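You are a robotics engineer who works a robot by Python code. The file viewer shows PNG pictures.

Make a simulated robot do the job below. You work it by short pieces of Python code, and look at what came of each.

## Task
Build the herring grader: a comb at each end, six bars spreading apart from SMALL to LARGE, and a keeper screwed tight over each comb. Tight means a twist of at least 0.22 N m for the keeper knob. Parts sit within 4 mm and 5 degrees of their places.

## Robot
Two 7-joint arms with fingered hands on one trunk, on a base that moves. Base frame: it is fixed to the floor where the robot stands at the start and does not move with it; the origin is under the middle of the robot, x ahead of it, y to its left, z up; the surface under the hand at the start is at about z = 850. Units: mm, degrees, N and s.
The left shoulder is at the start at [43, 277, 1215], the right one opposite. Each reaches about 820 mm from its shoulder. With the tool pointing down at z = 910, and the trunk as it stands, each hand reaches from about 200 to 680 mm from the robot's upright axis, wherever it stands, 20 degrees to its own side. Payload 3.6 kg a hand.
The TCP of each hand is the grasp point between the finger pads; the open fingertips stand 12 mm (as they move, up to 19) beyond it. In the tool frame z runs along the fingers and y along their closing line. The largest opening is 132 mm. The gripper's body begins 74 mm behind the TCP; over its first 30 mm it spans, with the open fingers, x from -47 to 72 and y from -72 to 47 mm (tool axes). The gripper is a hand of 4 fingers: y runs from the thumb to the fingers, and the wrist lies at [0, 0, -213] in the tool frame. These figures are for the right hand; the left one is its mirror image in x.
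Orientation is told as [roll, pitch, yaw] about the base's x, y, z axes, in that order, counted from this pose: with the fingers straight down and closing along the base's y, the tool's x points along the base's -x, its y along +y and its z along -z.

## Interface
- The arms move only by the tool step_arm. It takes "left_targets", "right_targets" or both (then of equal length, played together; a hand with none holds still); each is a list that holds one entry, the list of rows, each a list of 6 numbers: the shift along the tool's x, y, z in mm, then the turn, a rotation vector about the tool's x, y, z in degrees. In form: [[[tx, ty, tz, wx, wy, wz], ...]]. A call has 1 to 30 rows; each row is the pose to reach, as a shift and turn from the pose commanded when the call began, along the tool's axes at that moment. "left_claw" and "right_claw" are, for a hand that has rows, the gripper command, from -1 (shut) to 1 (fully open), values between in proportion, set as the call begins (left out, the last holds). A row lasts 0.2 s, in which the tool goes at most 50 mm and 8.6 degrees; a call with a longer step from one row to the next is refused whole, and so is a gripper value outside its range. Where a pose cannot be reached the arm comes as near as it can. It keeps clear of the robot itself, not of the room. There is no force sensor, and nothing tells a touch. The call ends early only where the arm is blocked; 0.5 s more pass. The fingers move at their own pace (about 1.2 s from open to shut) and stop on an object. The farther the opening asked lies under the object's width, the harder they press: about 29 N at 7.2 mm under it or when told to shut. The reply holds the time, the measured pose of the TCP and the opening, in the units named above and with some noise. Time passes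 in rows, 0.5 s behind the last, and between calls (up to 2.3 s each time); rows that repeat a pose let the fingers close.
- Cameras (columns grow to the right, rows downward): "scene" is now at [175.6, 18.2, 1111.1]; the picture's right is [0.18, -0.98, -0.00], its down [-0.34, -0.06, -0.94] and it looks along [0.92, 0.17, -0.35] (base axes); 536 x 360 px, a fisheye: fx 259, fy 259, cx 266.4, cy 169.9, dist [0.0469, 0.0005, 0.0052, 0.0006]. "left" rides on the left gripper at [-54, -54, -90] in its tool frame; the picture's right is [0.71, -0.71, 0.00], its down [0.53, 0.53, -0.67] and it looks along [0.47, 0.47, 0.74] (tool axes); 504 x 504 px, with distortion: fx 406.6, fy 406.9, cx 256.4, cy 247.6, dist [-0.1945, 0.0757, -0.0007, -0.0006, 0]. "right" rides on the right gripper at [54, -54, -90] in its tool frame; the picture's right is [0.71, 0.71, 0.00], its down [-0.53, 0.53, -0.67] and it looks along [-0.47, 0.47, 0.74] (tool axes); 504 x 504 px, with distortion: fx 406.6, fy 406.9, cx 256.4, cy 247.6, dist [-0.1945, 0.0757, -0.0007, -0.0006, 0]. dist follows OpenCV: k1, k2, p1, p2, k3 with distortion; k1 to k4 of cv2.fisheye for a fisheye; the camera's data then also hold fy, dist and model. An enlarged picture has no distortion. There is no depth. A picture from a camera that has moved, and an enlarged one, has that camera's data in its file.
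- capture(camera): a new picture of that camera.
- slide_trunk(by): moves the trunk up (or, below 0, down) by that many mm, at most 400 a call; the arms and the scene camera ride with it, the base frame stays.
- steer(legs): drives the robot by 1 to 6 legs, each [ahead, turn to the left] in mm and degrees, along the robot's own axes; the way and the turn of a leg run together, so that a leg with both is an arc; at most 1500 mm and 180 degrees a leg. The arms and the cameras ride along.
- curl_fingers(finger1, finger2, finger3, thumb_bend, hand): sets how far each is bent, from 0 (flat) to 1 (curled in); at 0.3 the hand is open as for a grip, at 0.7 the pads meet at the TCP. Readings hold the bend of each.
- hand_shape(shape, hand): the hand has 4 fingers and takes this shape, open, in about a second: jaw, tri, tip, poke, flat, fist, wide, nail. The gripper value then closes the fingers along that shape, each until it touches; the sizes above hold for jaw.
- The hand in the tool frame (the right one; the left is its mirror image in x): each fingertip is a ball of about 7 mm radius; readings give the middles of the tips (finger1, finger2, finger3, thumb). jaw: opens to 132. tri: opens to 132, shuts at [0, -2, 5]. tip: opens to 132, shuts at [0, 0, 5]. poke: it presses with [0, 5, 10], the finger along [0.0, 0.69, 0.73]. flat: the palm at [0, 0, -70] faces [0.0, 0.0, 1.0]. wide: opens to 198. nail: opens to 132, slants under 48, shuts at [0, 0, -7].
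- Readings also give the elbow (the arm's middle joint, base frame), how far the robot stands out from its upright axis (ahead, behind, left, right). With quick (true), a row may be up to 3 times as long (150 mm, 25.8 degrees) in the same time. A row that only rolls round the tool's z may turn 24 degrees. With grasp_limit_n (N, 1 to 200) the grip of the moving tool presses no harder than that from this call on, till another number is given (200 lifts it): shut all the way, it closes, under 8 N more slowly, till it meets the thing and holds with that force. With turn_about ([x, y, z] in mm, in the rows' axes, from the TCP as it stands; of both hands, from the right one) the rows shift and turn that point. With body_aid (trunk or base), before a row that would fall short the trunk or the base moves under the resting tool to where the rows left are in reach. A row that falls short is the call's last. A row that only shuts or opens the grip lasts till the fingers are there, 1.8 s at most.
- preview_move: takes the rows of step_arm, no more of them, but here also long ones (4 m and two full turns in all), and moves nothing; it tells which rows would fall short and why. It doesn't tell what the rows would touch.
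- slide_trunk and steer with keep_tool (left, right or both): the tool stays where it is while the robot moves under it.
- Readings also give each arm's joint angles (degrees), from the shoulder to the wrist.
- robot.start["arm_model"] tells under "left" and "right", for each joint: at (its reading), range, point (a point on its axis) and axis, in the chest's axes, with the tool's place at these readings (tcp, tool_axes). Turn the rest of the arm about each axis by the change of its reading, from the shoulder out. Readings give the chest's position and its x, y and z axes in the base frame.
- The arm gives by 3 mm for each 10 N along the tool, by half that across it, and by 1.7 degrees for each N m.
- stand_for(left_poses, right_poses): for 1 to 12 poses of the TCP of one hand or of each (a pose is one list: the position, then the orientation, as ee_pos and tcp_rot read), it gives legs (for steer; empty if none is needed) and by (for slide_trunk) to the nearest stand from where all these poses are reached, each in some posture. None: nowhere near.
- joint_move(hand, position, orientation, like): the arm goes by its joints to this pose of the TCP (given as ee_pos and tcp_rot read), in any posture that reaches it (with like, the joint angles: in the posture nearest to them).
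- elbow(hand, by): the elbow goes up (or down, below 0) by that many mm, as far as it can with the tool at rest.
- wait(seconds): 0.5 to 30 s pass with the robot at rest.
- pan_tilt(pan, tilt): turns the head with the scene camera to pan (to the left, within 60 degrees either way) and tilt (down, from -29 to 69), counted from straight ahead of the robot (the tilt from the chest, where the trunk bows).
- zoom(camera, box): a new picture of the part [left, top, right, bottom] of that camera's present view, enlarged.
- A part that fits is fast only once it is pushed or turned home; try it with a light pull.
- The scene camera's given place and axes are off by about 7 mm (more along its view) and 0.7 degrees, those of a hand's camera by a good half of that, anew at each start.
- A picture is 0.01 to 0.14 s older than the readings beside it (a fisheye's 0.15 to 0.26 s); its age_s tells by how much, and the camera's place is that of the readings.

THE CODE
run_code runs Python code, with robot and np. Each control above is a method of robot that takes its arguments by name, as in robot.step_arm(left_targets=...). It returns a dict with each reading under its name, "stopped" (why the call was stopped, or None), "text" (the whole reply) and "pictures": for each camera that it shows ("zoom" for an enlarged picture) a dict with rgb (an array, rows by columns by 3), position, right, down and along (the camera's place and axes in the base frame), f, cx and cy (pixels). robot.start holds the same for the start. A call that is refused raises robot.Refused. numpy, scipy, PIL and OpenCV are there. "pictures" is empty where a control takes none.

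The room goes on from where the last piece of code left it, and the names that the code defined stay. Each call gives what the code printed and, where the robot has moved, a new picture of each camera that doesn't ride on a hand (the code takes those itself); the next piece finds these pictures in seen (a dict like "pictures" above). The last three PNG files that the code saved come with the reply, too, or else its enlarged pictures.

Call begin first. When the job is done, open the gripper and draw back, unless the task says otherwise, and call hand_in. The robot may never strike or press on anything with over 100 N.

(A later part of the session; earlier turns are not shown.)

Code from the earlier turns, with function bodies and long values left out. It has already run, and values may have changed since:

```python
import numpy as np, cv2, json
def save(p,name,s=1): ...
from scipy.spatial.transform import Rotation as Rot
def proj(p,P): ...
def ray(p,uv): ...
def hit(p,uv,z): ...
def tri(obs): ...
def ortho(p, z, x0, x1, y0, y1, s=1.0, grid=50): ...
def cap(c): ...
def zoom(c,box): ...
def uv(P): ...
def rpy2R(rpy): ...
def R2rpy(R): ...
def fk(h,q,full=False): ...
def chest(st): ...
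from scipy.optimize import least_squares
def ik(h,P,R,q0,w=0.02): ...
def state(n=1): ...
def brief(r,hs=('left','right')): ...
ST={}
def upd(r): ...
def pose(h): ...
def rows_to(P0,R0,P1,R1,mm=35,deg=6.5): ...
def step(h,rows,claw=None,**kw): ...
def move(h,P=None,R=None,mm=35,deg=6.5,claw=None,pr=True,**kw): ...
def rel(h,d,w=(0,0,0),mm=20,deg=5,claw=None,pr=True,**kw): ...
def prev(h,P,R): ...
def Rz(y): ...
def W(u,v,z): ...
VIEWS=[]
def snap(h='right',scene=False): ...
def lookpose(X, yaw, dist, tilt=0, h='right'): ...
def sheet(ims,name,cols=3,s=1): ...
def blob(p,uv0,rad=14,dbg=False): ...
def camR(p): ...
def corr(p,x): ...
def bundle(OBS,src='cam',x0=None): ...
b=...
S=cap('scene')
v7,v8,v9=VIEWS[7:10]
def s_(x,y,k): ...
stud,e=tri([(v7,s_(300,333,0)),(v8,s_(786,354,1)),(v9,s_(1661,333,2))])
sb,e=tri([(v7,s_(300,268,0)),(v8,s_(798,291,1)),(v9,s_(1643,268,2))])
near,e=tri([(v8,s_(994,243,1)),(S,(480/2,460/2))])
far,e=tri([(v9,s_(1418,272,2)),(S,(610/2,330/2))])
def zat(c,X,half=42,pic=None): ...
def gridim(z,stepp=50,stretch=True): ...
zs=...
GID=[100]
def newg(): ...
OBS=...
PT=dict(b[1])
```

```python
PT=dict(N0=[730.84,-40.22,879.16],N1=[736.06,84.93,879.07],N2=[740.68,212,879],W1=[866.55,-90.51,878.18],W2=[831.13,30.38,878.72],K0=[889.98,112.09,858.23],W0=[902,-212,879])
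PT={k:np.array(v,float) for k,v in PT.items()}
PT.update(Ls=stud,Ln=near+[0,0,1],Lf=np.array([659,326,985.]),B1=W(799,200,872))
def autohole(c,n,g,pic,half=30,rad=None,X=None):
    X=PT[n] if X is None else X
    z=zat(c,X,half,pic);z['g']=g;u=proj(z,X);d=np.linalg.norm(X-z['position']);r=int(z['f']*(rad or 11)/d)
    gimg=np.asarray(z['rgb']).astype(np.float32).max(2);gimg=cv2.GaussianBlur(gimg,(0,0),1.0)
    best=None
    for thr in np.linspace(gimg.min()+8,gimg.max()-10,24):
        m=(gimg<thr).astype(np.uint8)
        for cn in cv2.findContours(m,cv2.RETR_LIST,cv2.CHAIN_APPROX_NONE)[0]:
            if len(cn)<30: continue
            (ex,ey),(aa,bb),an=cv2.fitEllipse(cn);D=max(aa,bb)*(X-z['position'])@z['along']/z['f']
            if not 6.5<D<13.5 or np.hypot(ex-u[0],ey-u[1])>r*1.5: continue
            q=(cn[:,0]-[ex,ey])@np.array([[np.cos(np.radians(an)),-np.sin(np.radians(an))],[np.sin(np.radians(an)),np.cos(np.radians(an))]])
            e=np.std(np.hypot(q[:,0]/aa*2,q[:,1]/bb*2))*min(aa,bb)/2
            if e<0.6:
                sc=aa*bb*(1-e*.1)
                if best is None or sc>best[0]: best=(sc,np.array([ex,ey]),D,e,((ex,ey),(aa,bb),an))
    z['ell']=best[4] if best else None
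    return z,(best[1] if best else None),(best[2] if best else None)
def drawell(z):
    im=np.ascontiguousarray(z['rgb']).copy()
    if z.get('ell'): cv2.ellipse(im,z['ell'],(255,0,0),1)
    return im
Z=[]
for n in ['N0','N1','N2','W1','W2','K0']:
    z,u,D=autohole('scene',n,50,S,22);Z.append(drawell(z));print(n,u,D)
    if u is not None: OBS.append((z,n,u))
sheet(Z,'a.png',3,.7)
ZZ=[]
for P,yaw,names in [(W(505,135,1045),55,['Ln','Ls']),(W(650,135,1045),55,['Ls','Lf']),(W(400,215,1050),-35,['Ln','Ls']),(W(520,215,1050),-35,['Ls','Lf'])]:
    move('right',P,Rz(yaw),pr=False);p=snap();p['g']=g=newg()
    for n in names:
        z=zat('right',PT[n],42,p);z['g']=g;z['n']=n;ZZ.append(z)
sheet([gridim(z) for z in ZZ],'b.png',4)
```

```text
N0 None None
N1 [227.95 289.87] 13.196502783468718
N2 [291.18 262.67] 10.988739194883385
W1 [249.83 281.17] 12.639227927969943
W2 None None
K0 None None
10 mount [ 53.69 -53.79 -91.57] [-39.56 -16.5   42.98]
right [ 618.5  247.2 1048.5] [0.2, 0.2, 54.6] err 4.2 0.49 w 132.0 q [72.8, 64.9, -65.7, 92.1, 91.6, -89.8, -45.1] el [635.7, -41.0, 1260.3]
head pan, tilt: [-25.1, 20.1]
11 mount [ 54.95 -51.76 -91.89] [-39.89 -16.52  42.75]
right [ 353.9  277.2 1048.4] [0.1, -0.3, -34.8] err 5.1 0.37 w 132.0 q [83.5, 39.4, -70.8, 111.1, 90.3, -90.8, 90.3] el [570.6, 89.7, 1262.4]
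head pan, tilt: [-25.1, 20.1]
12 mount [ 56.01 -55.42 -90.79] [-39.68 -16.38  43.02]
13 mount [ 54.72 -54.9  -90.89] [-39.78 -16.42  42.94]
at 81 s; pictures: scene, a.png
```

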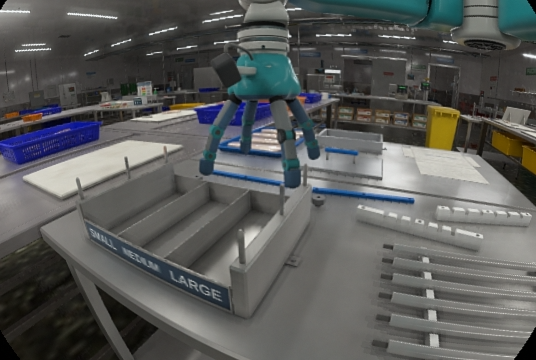

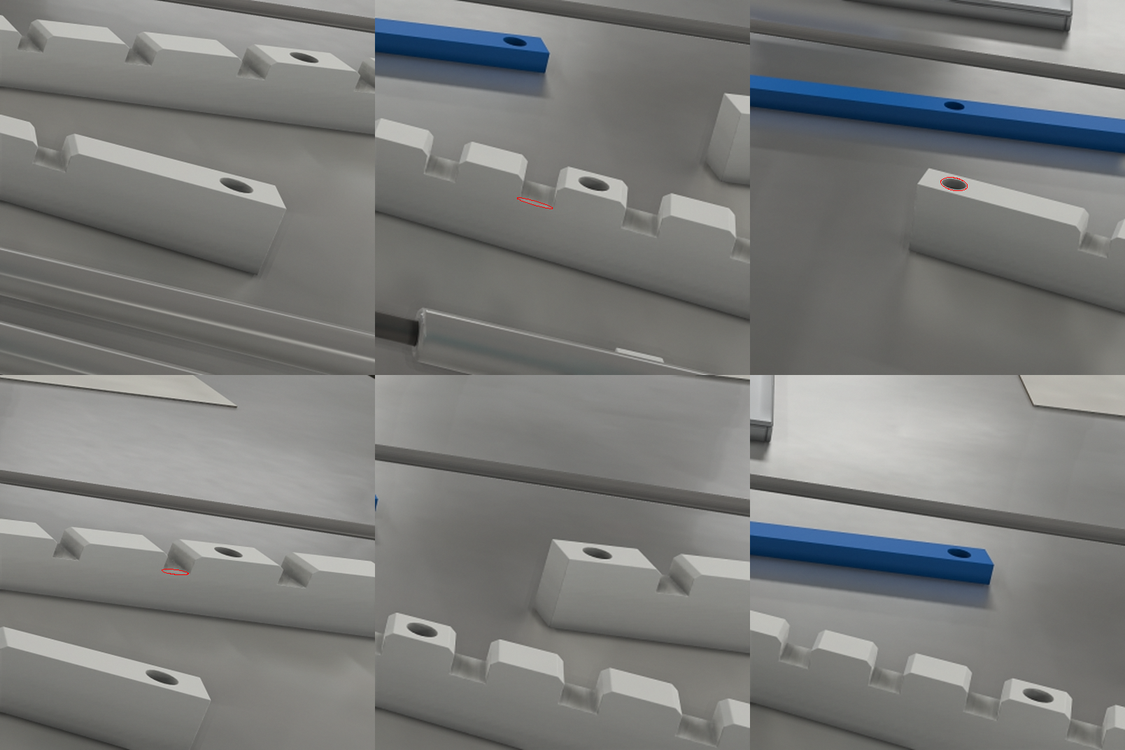

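View /workdir/runs/start0/b.png

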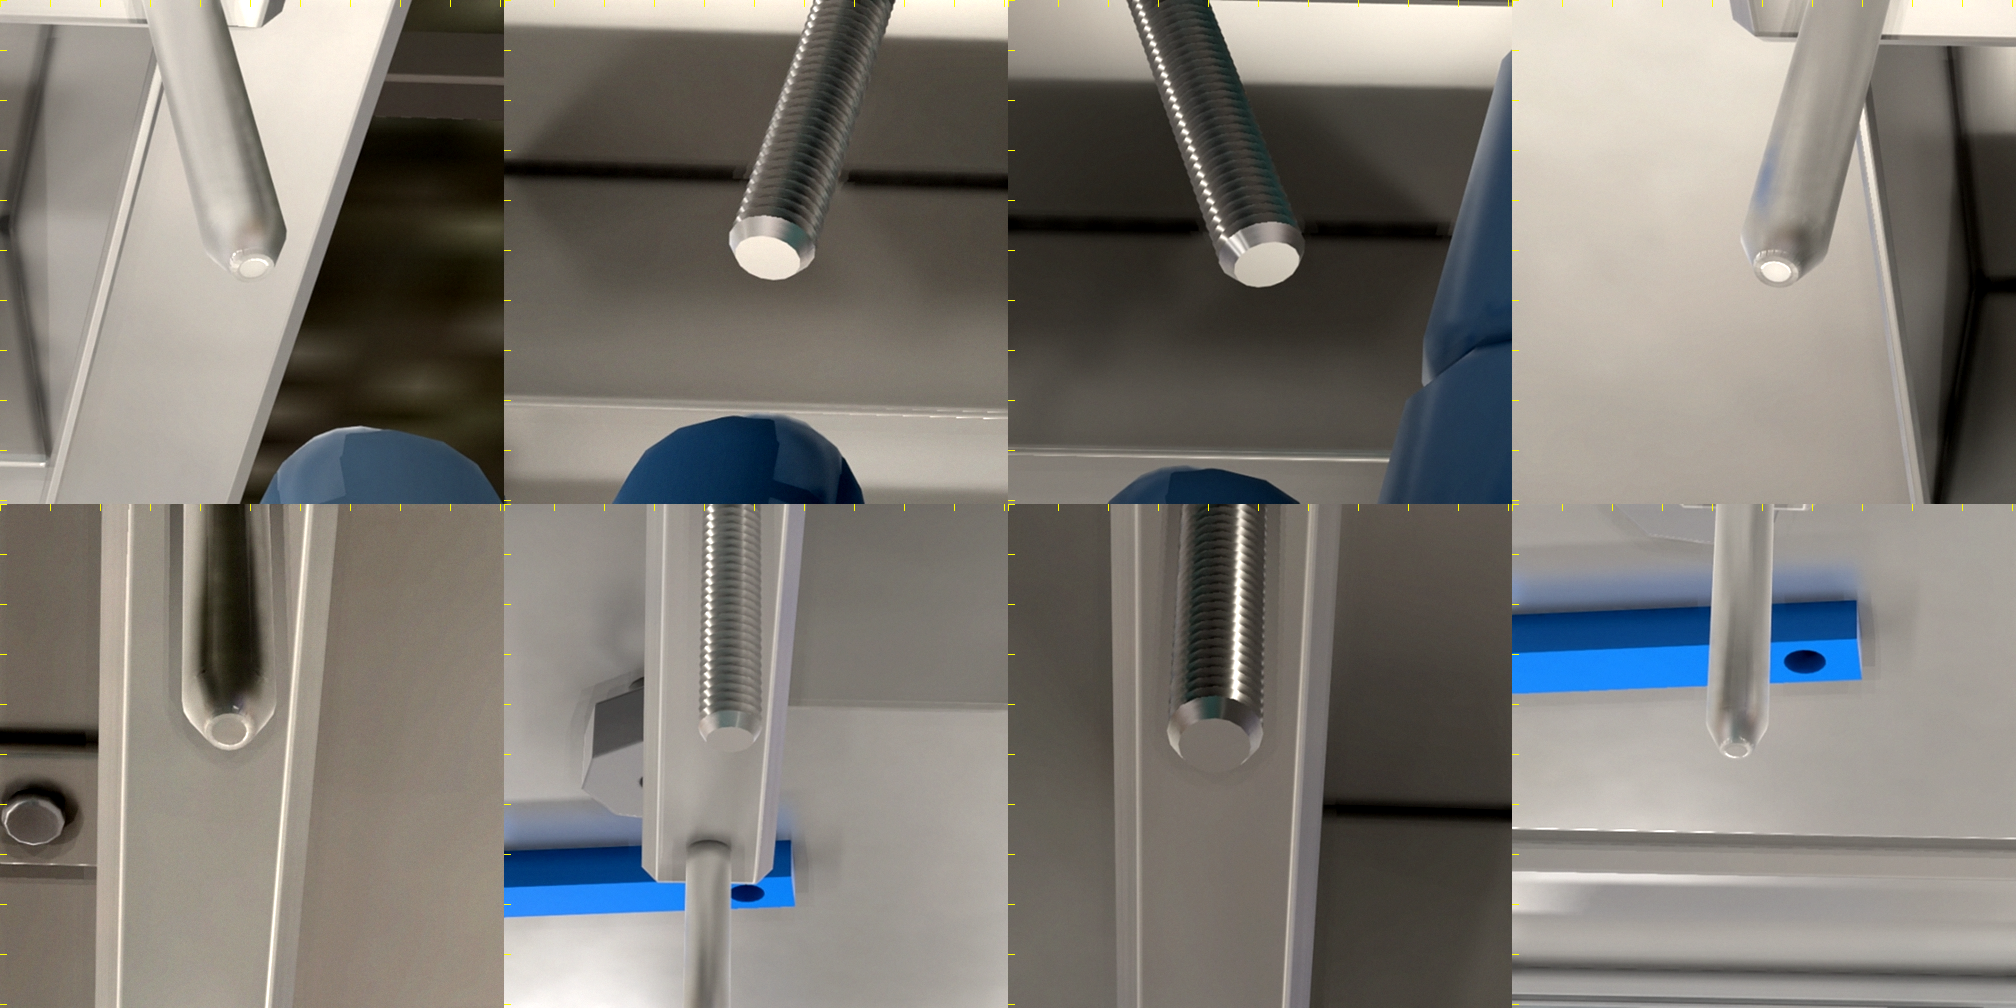

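```python
OBS=OBS[:-3]
def addclicks(ZZ,cl,cols=4,names=None):
    for k,(z,c) in enumerate(zip(ZZ,cl)):
        if c is None: continue
        h,w=z['rgb'].shape[:2];OBS.append((z,z['n'] if names is None else names[k],np.array([c[0]-(k%cols)*w,c[1]-(k//cols)*h],float)))
addclicks(ZZ,[(254,266),(770,258),(1266,264),(1776,271),(227,730),(731,738),(1214,743),(1737,749)])
OBS+=[(ZZ[7],'K2',np.array([1804-1512.,661-504])),(ZZ[5],'K2',np.array([748-504.,893-504]))]
def findell(z,u,depth,rpx,Dr=(7.5,12.5),nz=None):
    gimg=np.asarray(z['rgb']).astype(np.float32).max(2);gimg=cv2.GaussianBlur(gimg,(0,0),1.0);best=None
    for thr in np.linspace(gimg.min()+8,gimg.max()-10,30):
        m=(gimg<thr).astype(np.uint8)
        for cn in cv2.findContours(m,cv2.RETR_LIST,cv2.CHAIN_APPROX_NONE)[0]:
            if len(cn)<30: continue
            (ex,ey),(aa,bb),an=cv2.fitEllipse(cn)
            if min(aa,bb)<8 or np.hypot(ex-u[0],ey-u[1])>rpx: continue
            D=max(aa,bb)*depth/z['f']
            if not Dr[0]<D<Dr[1] or abs(cv2.contourArea(cn)/(np.pi*aa*bb/4)-1)>.06: continue
            q=(cn[:,0]-[ex,ey])@np.array([[np.cos(np.radians(an)),-np.sin(np.radians(an))],[np.sin(np.radians(an)),np.cos(np.radians(an))]])
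            e=np.std(np.hypot(q[:,0]/aa*2,q[:,1]/bb*2))*min(aa,bb)/2
            if e<0.55:
                sc=aa*bb*(1-e*.1)
                if best is None or sc>best[0]: best=(sc,np.array([ex,ey]),D,e,((ex,ey),(aa,bb),an))
    z['ell']=best[4] if best else None
    return (best[1],best[2]) if best else (None,None)
MOUNT={'scene':np.zeros(6),'right':np.zeros(6),'left':np.zeros(6)}
def cc(p): return corr(p,MOUNT[p['cam']])
def autohole(c,n,g,pic,half=30,rad=14,X=None,Dr=(7.5,12.5)):
    X=PT[n] if X is None else X;pic['cam']=c
    z=zat(c,X,half,cc(pic));z['g']=g;z['n']=n;zc=cc(z);depth=(X-zc['position'])@zc['along']
    u,D=findell(z,proj(zc,X),depth,z['f']*rad/depth,Dr);return z,u,D
S=cap('scene');Z=[]
for n in ['N0','N1','N2','W1','W2','K0','W0']:
    z,u,D=autohole('scene',n,51,S,22,30);Z.append(drawell(z));print(n,u,D)
    if u is not None: OBS.append((z,n,u))
ZS=[zat('scene',PT[n],22,S) for n in ['Ln','Ls','Lf']]
for z in ZS: z['g']=51
sheet(Z,'a.png',4,.7);sheet([gridim(z) for z in ZS],'b.png')
```

```text
N0 [343.86 266.64] 12.437938725115638
N1 [317.02 263.63] 12.302069006074976
N2 [294.93 264.15] 10.932642856950379
W1 [332.32 255.11] 11.970077183106426
W2 [322.22 256.04] 12.448425753197215
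K0 [303.4  255.55] 11.590855538482755
Traceback (most recent call last):
  File "code21", line 34, in <module>
    z,u,D=autohole('scene',n,51,S,22,30);Z.append(drawell(z));print(n,u,D)
          ~~~~~~~~^^^^^^^^^^^^^^^^^^^^^^
  File "code21", line 30, in autohole
    z=zat(c,X,half,cc(pic));z['g']=g;z['n']=n;zc=cc(z);depth=(X-zc['position'])@zc['along']
  File "code18", line 10, in zat
    p=pic or cap(c);u=proj(p,X);z=zoom(c,[u[0]-half,u[1]-half,u[0]+half,u[1]+half]);z['cam']=c
                                  ~~~~^^^^^^^^^^^^^^^^^^^^^^^^^^^^^^^^^^^^^^^^^^^^^
  File "code3", line 61, in zoom
    return robot.zoom(camera=c,box=[float(b) for b in box])['pictures']['zoom']
           ~~~~~~~~~~^^^^^^^^^^^^^^^^^^^^^^^^^^^^^^^^^^^^^^
Refused: 540.3761741336617 is not a number from 0 to 536
at 81 s; pictures: 176_zoom.png, 177_zoom.png, 178_zoom.png
```

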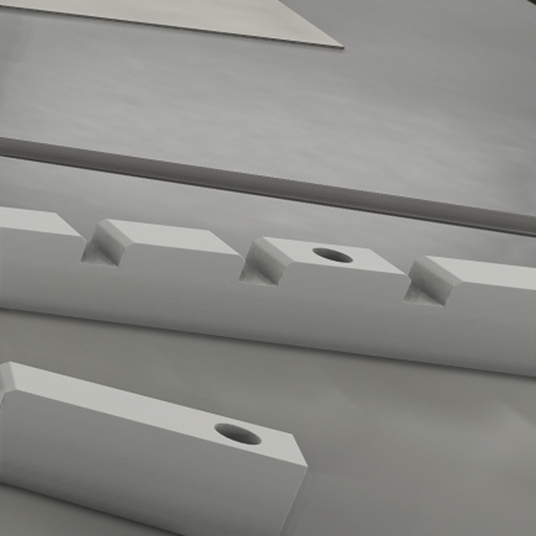

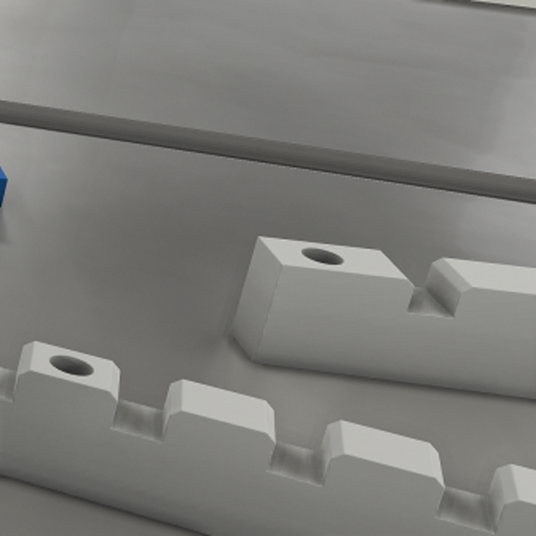

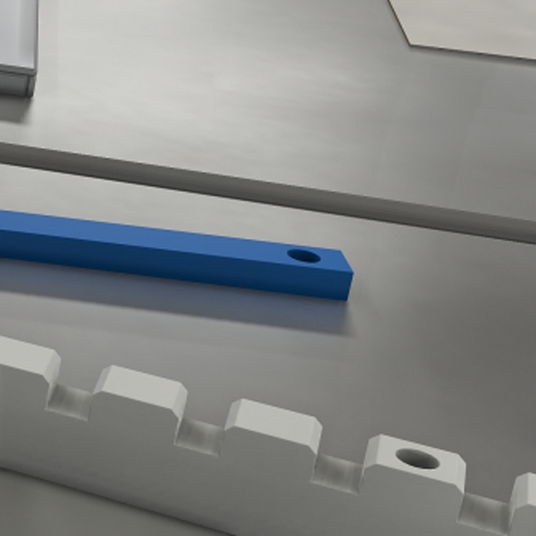

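```python
def zat(c,X,half=42,pic=None):
    p=pic or cap(c);u=proj(p,X);H,Wd=p['rgb'].shape[:2]
    u=np.clip(u,[half,half],[Wd-half,H-half])
    z=zoom(c,[u[0]-half,u[1]-half,u[0]+half,u[1]+half]);z['cam']=c
    if c!='scene': z['P'],z['R']=pose(c)
    return z
MG={'right':np.array([54.8,-54.2,-91.6]),'left':np.array([-54.8,-54.2,-91.6])}
def avgpic(p):
    q=dict(p)
    if p['cam']!='scene': q['position']=(np.asarray(p['position'])+p['P']+p['R']@MG[p['cam']])/2
    return q
def camray(p,u): return camR(p).T@ray(p,u)
def BA(OBS,fixed={},free_mount=('scene','right'),sp=0.55,sr=0.07,pr=True,extra=None,init={}):
    cnt={}
    for p,n,u in OBS: cnt.setdefault(n,set()).add(p['g'])
    names=sorted(n for n in cnt if len(cnt[n])>1 and n not in fixed or n in init and n not in fixed)
    OB=[o for o in OBS if o[1] in names or o[1] in fixed];gs=sorted({o[0]['g'] for o in OB});cams=list(free_mount)
    G={}
    for p,n,u in OB:
        if p['g'] not in G:
            q=avgpic(p);a_,_,b_=np.linalg.svd(camR(p));G[p['g']]=(p['cam'],q['position'],a_@b_)
    rays=np.array([camray(p,u) for p,n,u in OB]);rays/=np.linalg.norm(rays,axis=1,keepdims=True)
    sig=np.array([(0.25 if 'dist' in p else 1.2)/p['f'] for p,n,u in OB]);sig=np.maximum(sig,3e-4)
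    X0=[init[n] if n in init else tri([(cc(o[0]),o[2]) for o in OB if o[1]==n])[0] for n in names]
    gi=np.array([gs.index(o[0]['g']) for o in OB]);nm=6*len(cams);ng=6*len(gs)
    def unpack(x):
        M=dict(MOUNT);M.update({c:x[6*i:6*i+6] for i,c in enumerate(cams)});N=x[nm:nm+ng].reshape(-1,6)
        X=dict(fixed);X.update(zip(names,x[nm+ng:].reshape(-1,3)))
        Ms=np.array([M[G[g][0]] for g in gs]);R0=np.array([G[g][2] for g in gs]);C0=np.array([G[g][1] for g in gs])
        C=C0+np.einsum('gij,gj->gi',R0,Ms[:,:3])+N[:,:3]
        Rr=Rot.from_rotvec(np.radians(N[:,3:])).as_matrix()@R0@Rot.from_rotvec(np.radians(Ms[:,3:])).as_matrix()
        return M,N,X,C,Rr
    def f(x):
        M,N,X,C,Rr=unpack(x);d=np.array([X[o[1]] for o in OB])-C[gi];d=np.einsum('oji,oj->oi',Rr[gi],d);d/=np.linalg.norm(d,axis=1,keepdims=True)
        r=[((d-rays)/sig[:,None]).ravel(),(N/[sp,sp,sp,sr,sr,sr]).ravel()]+[M[c]/([7,7,10,.7,.7,.7] if c=='scene' else [4,4,5,.5,.5,.5]) for c in cams]
        if extra: r.append(np.array(extra(X),float))
        return np.concatenate(r)
    s=least_squares(f,np.r_[np.ravel([MOUNT[c] for c in cams]),np.zeros(ng),np.ravel(X0)],loss='soft_l1',f_scale=2)
    M,N,X,C,Rr=unpack(s.x);cov=np.linalg.pinv(s.jac.T@s.jac);sd=np.sqrt(np.diag(cov))
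    e=np.linalg.norm(s.fun[:3*len(OB)].reshape(-1,3),axis=1)
    if pr:
        for i,c in enumerate(cams): print(c,M[c],'sd',sd[6*i:6*i+6])
        print('obs rms',np.sqrt(np.mean(e**2)),'noise rms',N.std(0),'bad',[(OB[i][0]['g'],OB[i][1],round(e[i],1)) for i in np.where(e>3)[0]])
        for i,n in enumerate(names): print(n,X[n],uv(X[n]),'sd',sd[nm+ng+3*i:nm+ng+3*i+3])
    return dict(M=M,X=X,cam={g:(C[i],Rr[i]) for i,g in enumerate(gs)},N=dict(zip(gs,N)))
for p,n,u in OBS: p.setdefault('cam','right')
B=BA(OBS)
X=B['X'];nr=np.linalg.norm
print(nr(X['N0']-X['N1']),nr(X['N2']-X['N1']),nr(X['W2']-X['W1']),nr(X['Ln']-X['Ls']),nr(X['Lf']-X['Ls']))
```

```text
scene [-3.28  3.29 16.89  0.36 -0.12  0.27] sd [1.67 1.81 2.01 0.15 0.21 0.14]
right [ 0.82  0.84 -1.96  0.33  0.29  0.13] sd [0.63 1.07 1.36 0.09 0.13 0.14]
obs rms 0.2423128894441543 noise rms [0.32 0.19 0.32 0.01 0.03 0.02] bad []
K0 [891.41 112.74 860.18] [897.45 -43.76 860.18] sd [0.61 0.57 1.56]
K2 [828.55 361.83 859.66] [878.8  212.46 859.66] sd [5.68 1.42 3.74]
Lf [656.96 324.78 986.07] [703.38 205.76 986.07] sd [0.57 0.57 1.56]
Ln [402.86 289.28 986.52] [446.98 214.93 986.52] sd [0.56 0.5  1.55]
Ls [529.66 307.02 992.42] [574.92 210.38 992.42] sd [0.42 0.38 1.53]
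N0 [729.17 -42.3  880.19] [ 710.75 -168.27  880.19] sd [0.43 0.44 1.5 ]
N1 [734.47  85.73 880.27] [738.2  -43.11 880.27] sd [0.43 0.43 1.49]
N2 [739.91 213.77 880.31] [765.79  82.04 880.31] sd [0.72 0.66 1.54]
W1 [866.82 -93.46 880.22] [ 837.43 -242.56  880.22] sd [0.58 0.53 1.56]
W2 [831.57  29.79 880.18] [ 824.11 -115.06  880.18] sd [0.41 0.37 1.51]
128.13847670330395 128.1543703990748 128.19077847710213 128.162669697935 128.69866723109382
at 81 s; pictures: none, as the robot has not moved
```

```python
def ex(X): return [(nr(X[a_]-X[b_])-128)/.05 for a_,b_ in [('N0','N1'),('N2','N1'),('W2','W1')]]+[(X['N1'][2]-880)/.7]
B=BA(OBS,extra=ex,pr=False);MOUNT.update(B['M']);PT.update(B['X']);print(MOUNT)
for n in ['W1','W2','Ln','Ls','Lf']: print(n,PT[n])
RM={'right':Rot.from_rotvec(np.radians([-39.71,-16.46,42.97])).as_matrix()}
def toolcam(h):  # true camera pose in the tool frame
    return MG[h]+RM[h]@MOUNT[h][:3], RM[h]@Rot.from_rotvec(np.radians(MOUNT[h][3:])).as_matrix()
print(toolcam('right')[0])
def clawfor(w): return -1+2*w/132
d=PT['W2']-PT['W1'];yawW=np.degrees(np.arctan2(d[1],d[0]))-90-45;print(yawW)
move('right',W(650,50,1060),Rz(yawW),pr=False)
move('right',PT['W1']+[0,0,90],Rz(yawW),claw=clawfor(62))
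move('right',PT['W1']+[0,0,35],Rz(yawW))
p=snap();print(ST['right_fingertips'])
upd(robot.pan_tilt(pan=-58,tilt=20));S=cap('scene');S['cam']='scene'
z=zat('scene',PT['W1']+[0,0,20],50,cc(S))
im=np.ascontiguousarray(p['rgb']).copy();q=cc(avgpic(p));P,R=pose('right')
for t in ST['right_fingertips']+[[0,0,0]]:
    X=P+R@np.array(t);u=proj(q,X);cv2.circle(im,tuple(np.round(u).astype(int).tolist()),int(7*406/nr(X-q['position'])),(255,0,0),1)
cv2.drawMarker(im,tuple(np.round(proj(q,PT['W1'])).astype(int).tolist()),(0,255,0))
sheet([im,z],'a.png',2,1.5)
```

```text
{'scene': array([-3.18,  3.58, 17.44,  0.36, -0.11,  0.27]), 'right': array([ 0.84,  0.71, -1.5 ,  0.33,  0.29,  0.13]), 'left': array([0., 0., 0., 0., 0., 0.])}
W1 [866.68 -93.3  880.04]
W2 [831.49  29.78 879.99]
Ln [403.01 289.31 986.23]
Ls [529.68 307.04 992.12]
Lf [656.86 324.79 985.78]
[ 55.73 -53.95 -93.19]
-29.04283244495123
right [ 628.1  164.3 1058.3] [0.1, 0.5, -29.4] err 4.3 0.62 w 132.0 q [70.3, 81.4, -66.1, 106.6, 96.8, -86.3, 37.5] el [641.8, -126.0, 1287.1]
head pan, tilt: [-25.1, 20.1]
right [872.1 -94.  971.2] [0.0, -0.1, -28.7] err 5.6 0.36 w 61.8 q [48.1, 95.4, -75.2, 62.6, 113.0, -68.8, -28.9] el [627.8, -214.7, 1277.8]
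head pan, tilt: [-25.1, 20.1]
right [863.8 -92.8 915.9] [-0.1, 0.0, -29.3] err 3.0 0.28 w 61.8 q [42.9, 91.4, -75.8, 62.0, 113.5, -62.1, -28.1] el [628.2, -211.2, 1254.9]
head pan, tilt: [-25.1, 20.1]
14 mount [ 53.56 -55.1  -91.5 ] [-39.84 -16.53  43.  ]
[[37.9, 0.5, 4.3], [0.2, 36.7, 5.0], [-38.0, 0.2, 5.1], [0.7, -38.1, 5.2]]
at 88 s; pictures: scene, a.png
```

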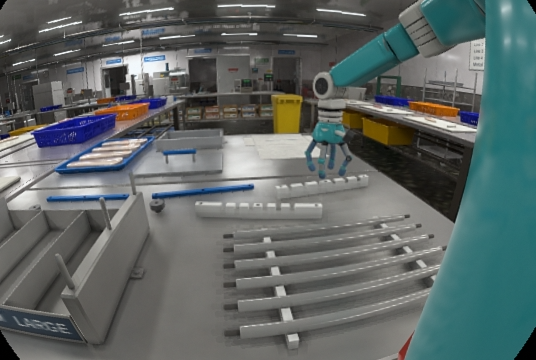

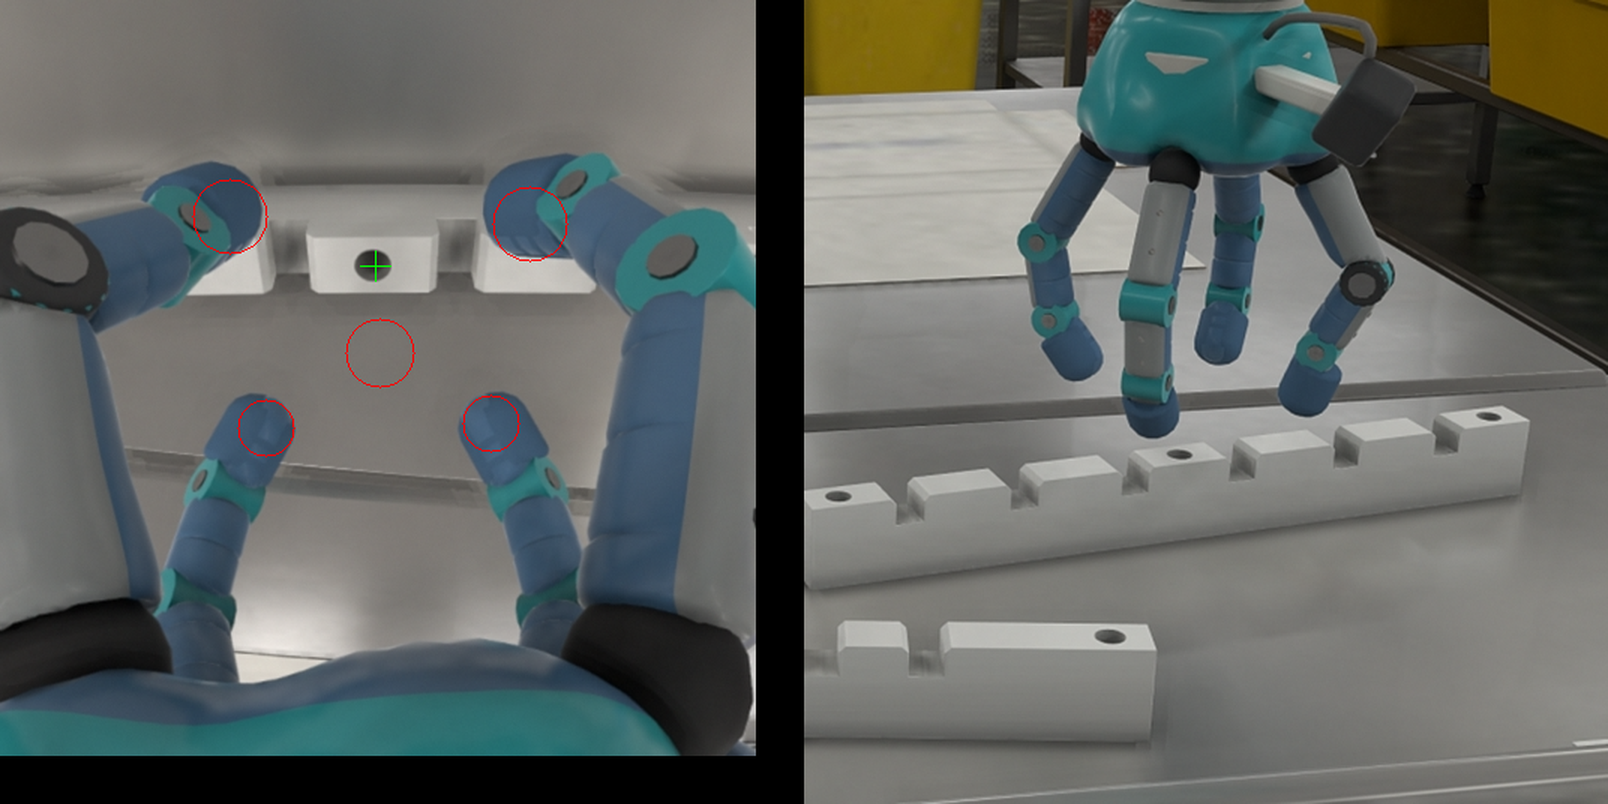

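```python
def move(h,P=None,R=None,mm=35,deg=6.5,claw=None,pr=True,**kw):
    for it in range(4):
        P0,R0=pose(h);P1=P0 if P is None else np.array(P,float);R1=R0 if R is None else R
        rows=rows_to(P0,R0,P1,R1,mm,deg);rows=rows+[rows[-1]]
        r=step(h,rows[:30],claw,**kw)
        if len(rows)<=31 or r['stopped']: break
    Pn,Rn=pose(h);e=np.linalg.norm(Pn-P1);a=np.degrees(Rot.from_matrix(Rn@R1.T).magnitude())
    if pr or e>7 or a>1.5: print(h,Pn,ST[h+'_tcp_rot'],'err %.1f %.2f'%(e,a),'w',ST[h+'_gripper_width'],'q',ST[h+'_joint angles'],'el',ST[h+'_elbow'])
    if e>7 or a>1.5: print(r['text'].split('\n')[-1])
    return r
def rel(h,d,w=(0,0,0),mm=20,deg=5,claw=None,pr=True,**kw):
    P0,R0=pose(h);R1=Rot.from_rotvec(np.radians(w)).as_matrix()@R0
    rows=rows_to(P0,R0,P0+np.array(d,float),R1,mm,deg)
    r=step(h,rows+[rows[-1]],claw,**kw)
    if pr: print(h,pose(h)[0],ST[h+'_tcp_rot'],'w',ST[h+'_gripper_width'])
    return r
def grip(h,claw,n=1,**kw):
    r=step(h,[[0,0,0,0,0,0]]*n,claw,**kw);print('grip',pose(h)[0],ST[h+'_tcp_rot'],'w',ST[h+'_gripper_width'],ST[h+'_fingertips']);return r
move('right',PT['W1']+[0,0,8],Rz(yawW),mm=15)
move('right',PT['W1']+[0,0,-12],Rz(yawW),mm=10)
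p1=snap()
grip('right',-1,grasp_limit_n=20)
p2=snap();S=cap('scene');S['cam']='scene';z=zat('scene',PT['W1']+[0,0,0],50,cc(S))
sheet([p1,p2,z],'a.png',3,1.1)
```

```text
right [869.  -93.5 886.7] [0.0, 0.0, -28.8] err 2.7 0.24 w 61.8 q [40.7, 87.0, -75.5, 56.5, 114.2, -60.5, -31.1] el [634.1, -200.5, 1232.3]
right [863.9 -93.8 868.4] [-0.1, 0.0, -29.2] err 2.8 0.19 w 61.8 q [39.2, 85.5, -75.5, 56.0, 114.1, -58.7, -30.5] el [634.2, -199.1, 1221.4]
15 mount [ 52.58 -54.06 -90.91] [-39.76 -16.56  43.18]
grip [863.8 -93.8 868. ] [-0.2, 0.0, -29.2] w 22.1 [[15.2, 0.0, 3.3], [-0.2, 16.5, 5.5], [-16.6, -0.5, 4.3], [0.5, -16.2, 4.0]]
16 mount [ 52.54 -54.31 -90.81] [-39.83 -16.5   43.17]
at 91 s; pictures: scene, a.png
```

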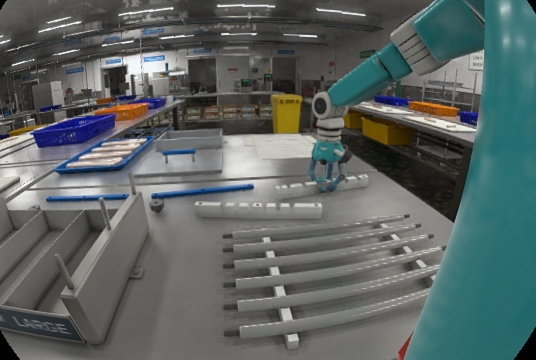

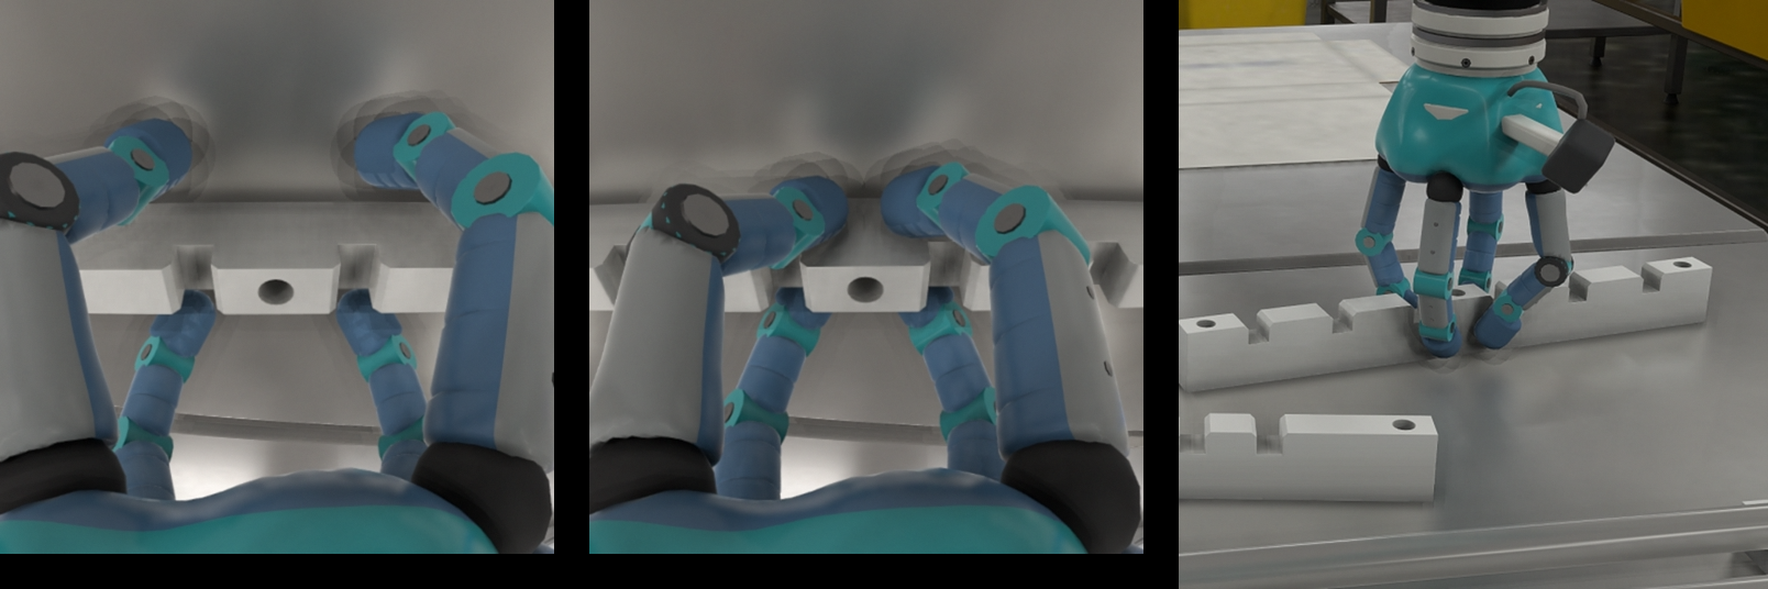

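```python
rel('right',[0,0,40],mm=8)
p3=snap();S=cap('scene');S['cam']='scene';z=zat('scene',PT['W1']+[0,0,40],60,cc(S))
print(ST['right_fingertips'])
rel('right',[0,0,125],mm=20)
p4=snap()
sheet([p3,p4,z],'a.png',3,1.1)
for p in (p2,p3,p4): print(blob(p,(251,263),26))
```

```text
right [865.4 -93.7 908.8] [-0.1, 0.0, -29.2] w 22.0
17 mount [ 55.21 -55.3  -91.7 ] [-39.85 -16.46  43.07]
[[15.2, 0.0, 3.3], [-0.2, 16.5, 5.5], [-16.6, -0.5, 4.3], [0.0, -15.5, 3.4]]
right [ 865.2  -93.8 1032.1] [-0.1, 0.0, -29.2] w 18.3
18 mount [ 55.05 -54.98 -91.1 ] [-39.78 -16.48  43.12]
(array([250.63, 263.04]), 23.06079864501953, 31.705717086791992)
(array([250.91, 263.22]), 22.811304092407227, 31.913509368896484)
(array([233.05, 285.13]), 1.2990151643753052, 9.064919471740723)
at 95 s; pictures: scene, a.png
```

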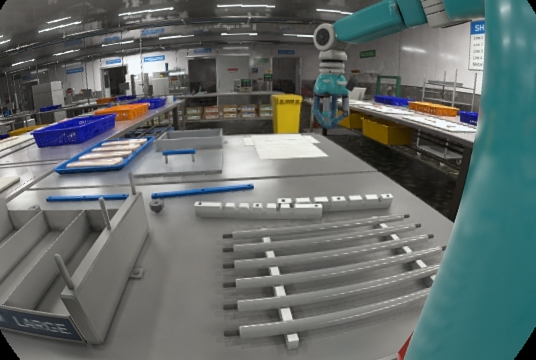

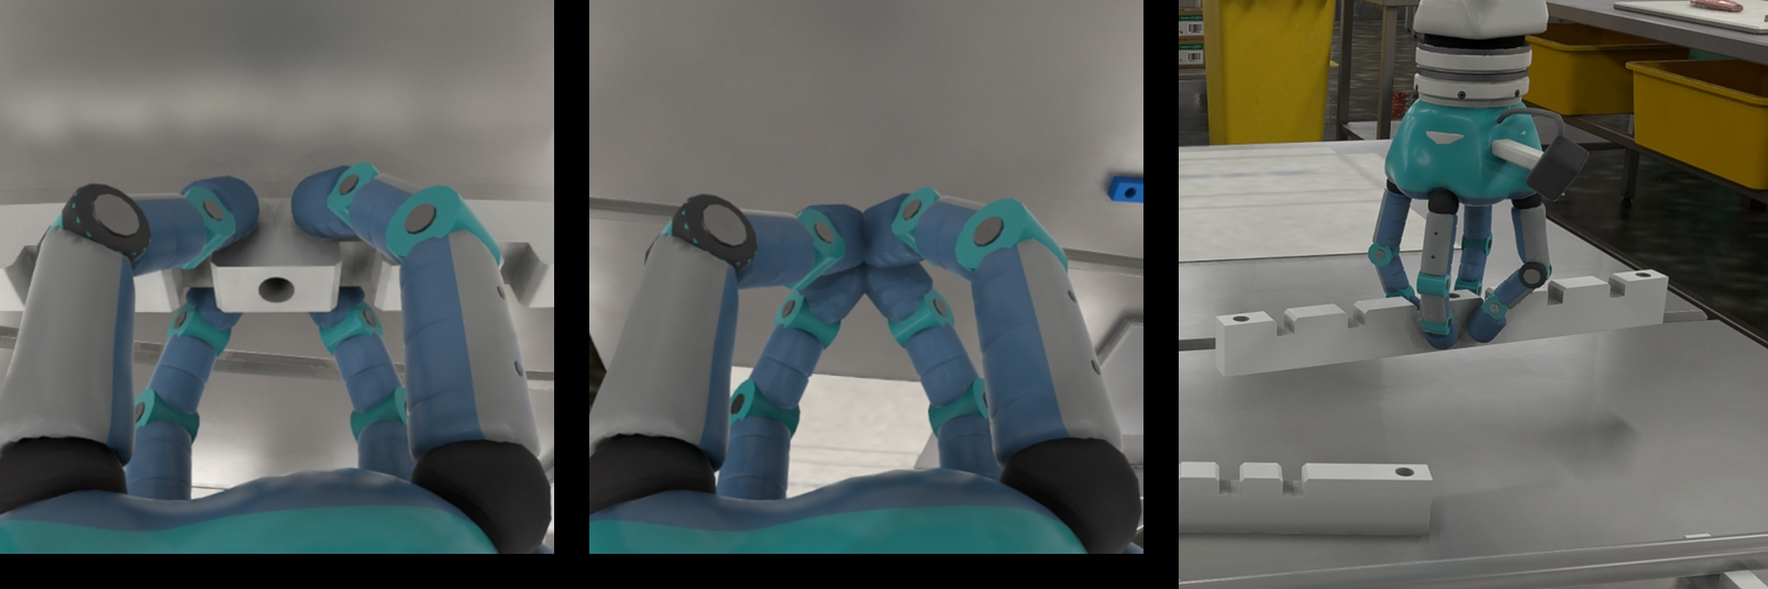

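```python
print(ST['right_fingertips'],ST['right_bend'])
grip('right',1)
move('right',W(700,-250,1020),Rz(-35))
p=snap();S=cap('scene');S['cam']='scene';z=zat('scene',PT['W1']+[0,0,0],90,cc(S))
sheet([p,z],'a.png',2,1.6)
```

```text
[[6.1, -0.5, -0.3], [0.1, 6.0, 0.4], [-6.3, 0.5, 0.1], [-0.3, -5.9, -0.4]] [0.72, 0.72, 0.73, 0.66]
grip [ 865.1  -93.2 1031.3] [-0.1, 0.0, -29.2] w 131.9 [[73.7, 0.4, 4.6], [-0.5, 73.1, 5.8], [-72.8, -0.3, 4.8], [0.5, -73.1, 4.7]]
right [ 732.2 -124.6 1022.5] [0.0, -0.1, -35.1] err 2.6 0.14 w 131.9 q [45.0, 123.5, -76.2, 108.0, 112.6, -58.5, -5.5] el [544.9, -297.7, 1377.2]
19 mount [ 55.15 -53.3  -92.8 ] [-39.8  -16.35  42.95]
at 98 s; pictures: scene, a.png
```

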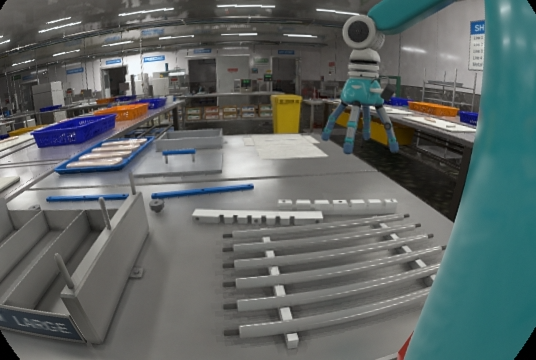

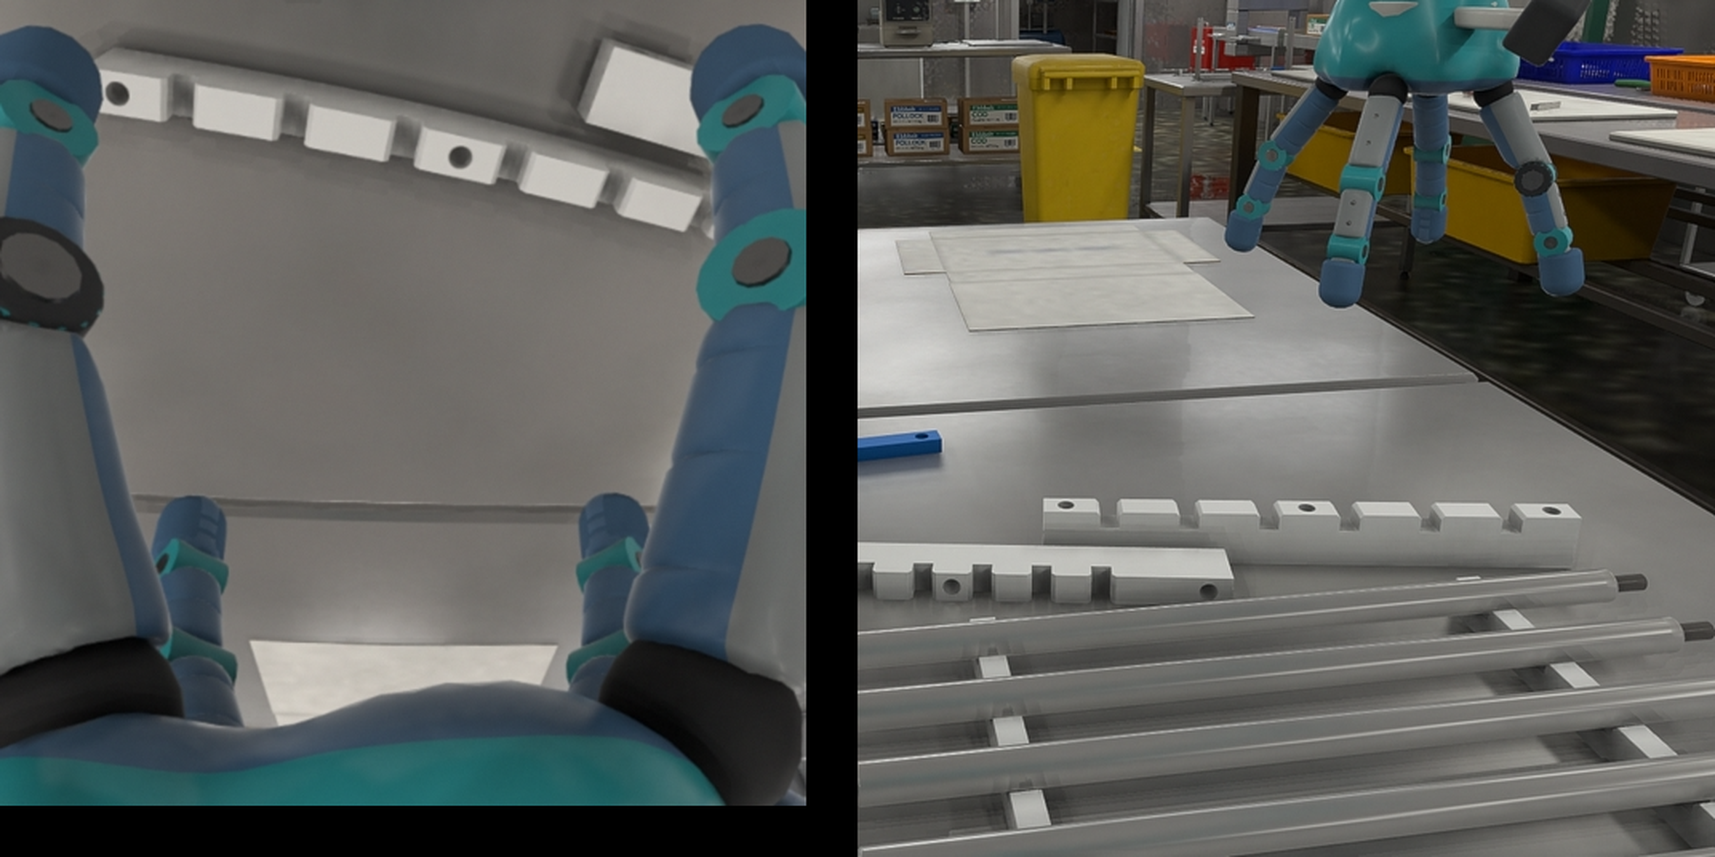

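```python
move('right',W(520,-60,1080),Rz(10),pr=False)
upd(robot.pan_tilt(pan=-58,tilt=5));S=cap('scene');S['cam']='scene';Z=[]
for sh in ['tip','tri','nail']:
    r=upd(robot.hand_shape(shape=sh,hand='right'));print(sh,r['right_gripper_width'],r['right_bend'],r['right_fingertips'])
    for w in [60,20,0]:
        r=step('right',[[0]*6],clawfor(w),grasp_limit_n=200);print('  ',w,r['right_gripper_width'],r['right_bend'],r['right_fingertips'])
        if w in (60,20): Z.append(zat('scene',pose('right')[0]+[0,0,40],75,cc(S)))
sheet([Z[i] for i in (0,2,4,1,3,5)],'a.png',3,1)
```

```text
tip 131.8 [0.08, 0.3, 0.07, 0.26] [[93.0, 0.6, -6.5], [-0.5, 73.1, 5.8], [-94.2, 0.0, -6.4], [0.0, -72.6, 6.5]]
   60 59.4 [0.06, 0.52, 0.05, 0.52] [[94.9, 0.1, -8.3], [0.1, 36.0, 5.4], [-96.8, -0.2, -10.0], [0.2, -36.6, 5.2]]
   20 19.4 [0.1, 0.68, 0.09, 0.64] [[90.9, -0.5, -4.9], [0.1, 12.4, 2.3], [-91.9, 0.0, -4.6], [-0.2, -13.1, 4.8]]
   0 0.0 [0.11, 0.71, 0.1, 0.7] [[90.9, -0.5, -4.9], [-0.2, 3.6, 4.4], [-92.3, 0.4, -5.6], [0.1, -2.1, 4.6]]
tri 124.9 [0.29, 0.33, 0.29, 0.32] [[73.9, -0.5, 4.5], [0.1, 66.7, 8.5], [-73.5, -0.2, 5.3], [0.3, -69.4, 6.5]]
   60 59.7 [0.52, 0.52, 0.52, 0.52] [[36.5, 0.1, 4.8], [-0.9, 36.1, 4.8], [-36.2, 0.4, 5.2], [-0.1, -36.7, 4.8]]
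   20 19.8 [0.64, 0.64, 0.65, 0.64] [[17.3, 0.4, 4.8], [-0.2, 15.6, 5.1], [-16.4, 0.0, 4.6], [-0.2, -16.2, 5.1]]
   0 0.1 [0.69, 0.7, 0.69, 0.7] [[6.5, -0.5, 7.0], [-0.7, 5.8, 6.0], [-6.7, 0.3, 6.5], [0.0, -5.6, 6.0]]
nail 123.9 [0.11, 0.33, 0.1, 0.32] [[91.1, 0.3, -4.7], [0.3, 67.1, 7.0], [-92.0, -0.1, -4.8], [-0.8, -67.5, 8.3]]
   60 60.0 [0.07, 0.54, 0.08, 0.43] [[93.7, 0.3, -6.5], [-0.4, 35.3, -1.1], [-93.3, 0.0, -6.6], [0.2, -36.1, -0.6]]
   20 18.8 [0.08, 0.71, 0.09, 0.58] [[92.9, 0.5, -6.2], [0.0, 15.8, -7.3], [-91.7, -0.2, -4.9], [-0.2, -16.0, -7.5]]
   0 0.0 [0.12, 0.77, 0.1, 0.89] [[90.2, -0.3, -3.6], [-0.1, 3.8, -7.7], [-91.8, 0.5, -5.7], [1.0, -3.6, -7.9]]
at 119 s; pictures: scene, a.png
```

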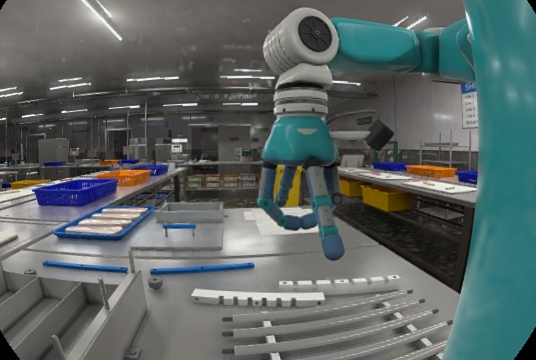

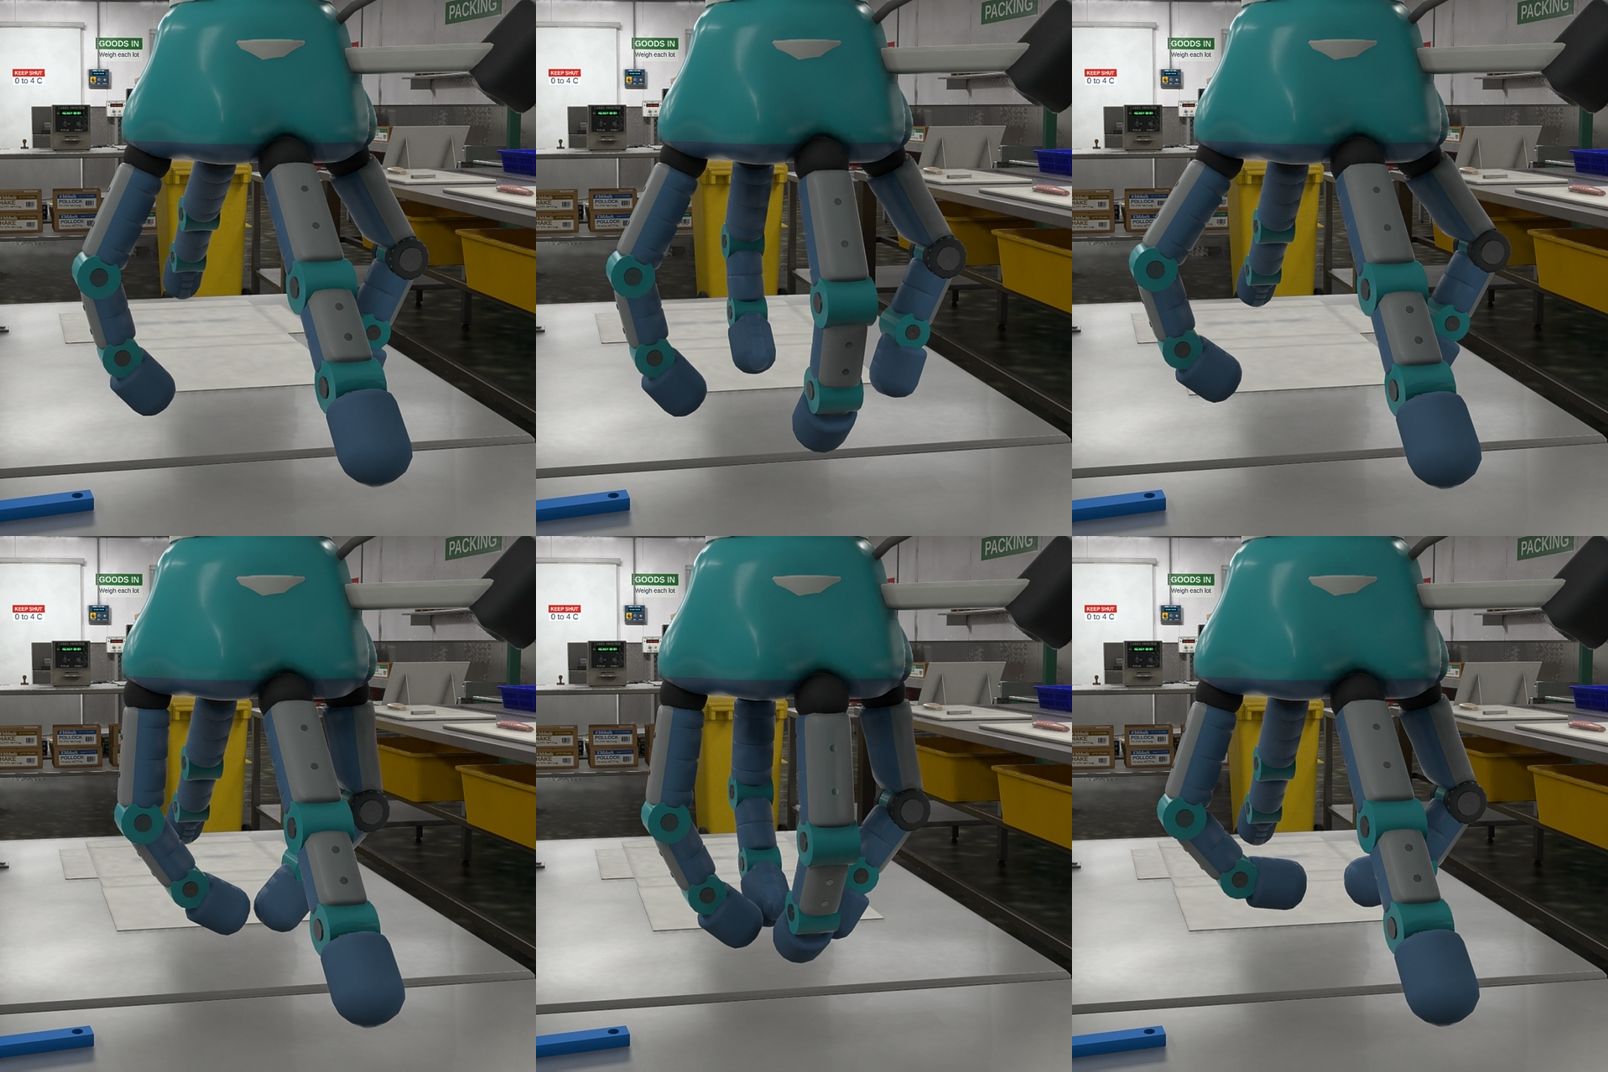

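```python
q=cc(avgpic(p1))
for px in [(250,243.5),(250,285),(197,243.5),(197,285),(306,243.5),(306,285)]:
    print(px,hit(q,np.array(px),880))
upd(robot.hand_shape(shape='jaw',hand='right'))
Z=[]
for X,yaw in [(W(770,-200,870),10),(W(740,-20,870),10)]:
    P,R=lookpose(X,yaw,300,25);move('right',P,R);p=snap();p['g']=newg();Z.append(p)
ims=[ortho(cc(avgpic(p)),z,600,900,-270,280,2,50) for p,z in zip(Z,(880,868))]
sheet(ims,'a.png',1)
```

```text
(250, 243.5) [858.53 -96.27 880.  ]
(250, 285) [874.02 -92.12 880.  ]
(197, 243.5) [ 862.27 -109.87  880.  ]
(197, 285) [ 878.2  -107.07  880.  ]
(306, 243.5) [854.56 -81.91 880.  ]
(306, 285) [869.72 -76.28 880.  ]
right [ 738.   -68.5 1042.2] [-18.5, 17.8, -37.9] err 4.4 0.48 w 131.8 q [43.8, 100.9, -60.1, 78.1, 121.4, -96.3, -10.2] el [615.4, -236.9, 1301.5]
20 mount [ 54.69 -53.66 -93.55] [-39.77 -16.4   42.93]
right [ 676.7   96.  1043.5] [-18.2, 17.4, -37.8] err 3.5 0.05 w 131.8 q [59.4, 83.3, -60.8, 83.1, 116.5, -97.1, 16.0] el [645.5, -151.5, 1260.4]
21 mount [ 54.78 -55.86 -90.65] [-39.61 -16.42  42.87]
at 124 s; pictures: scene, a.png
```

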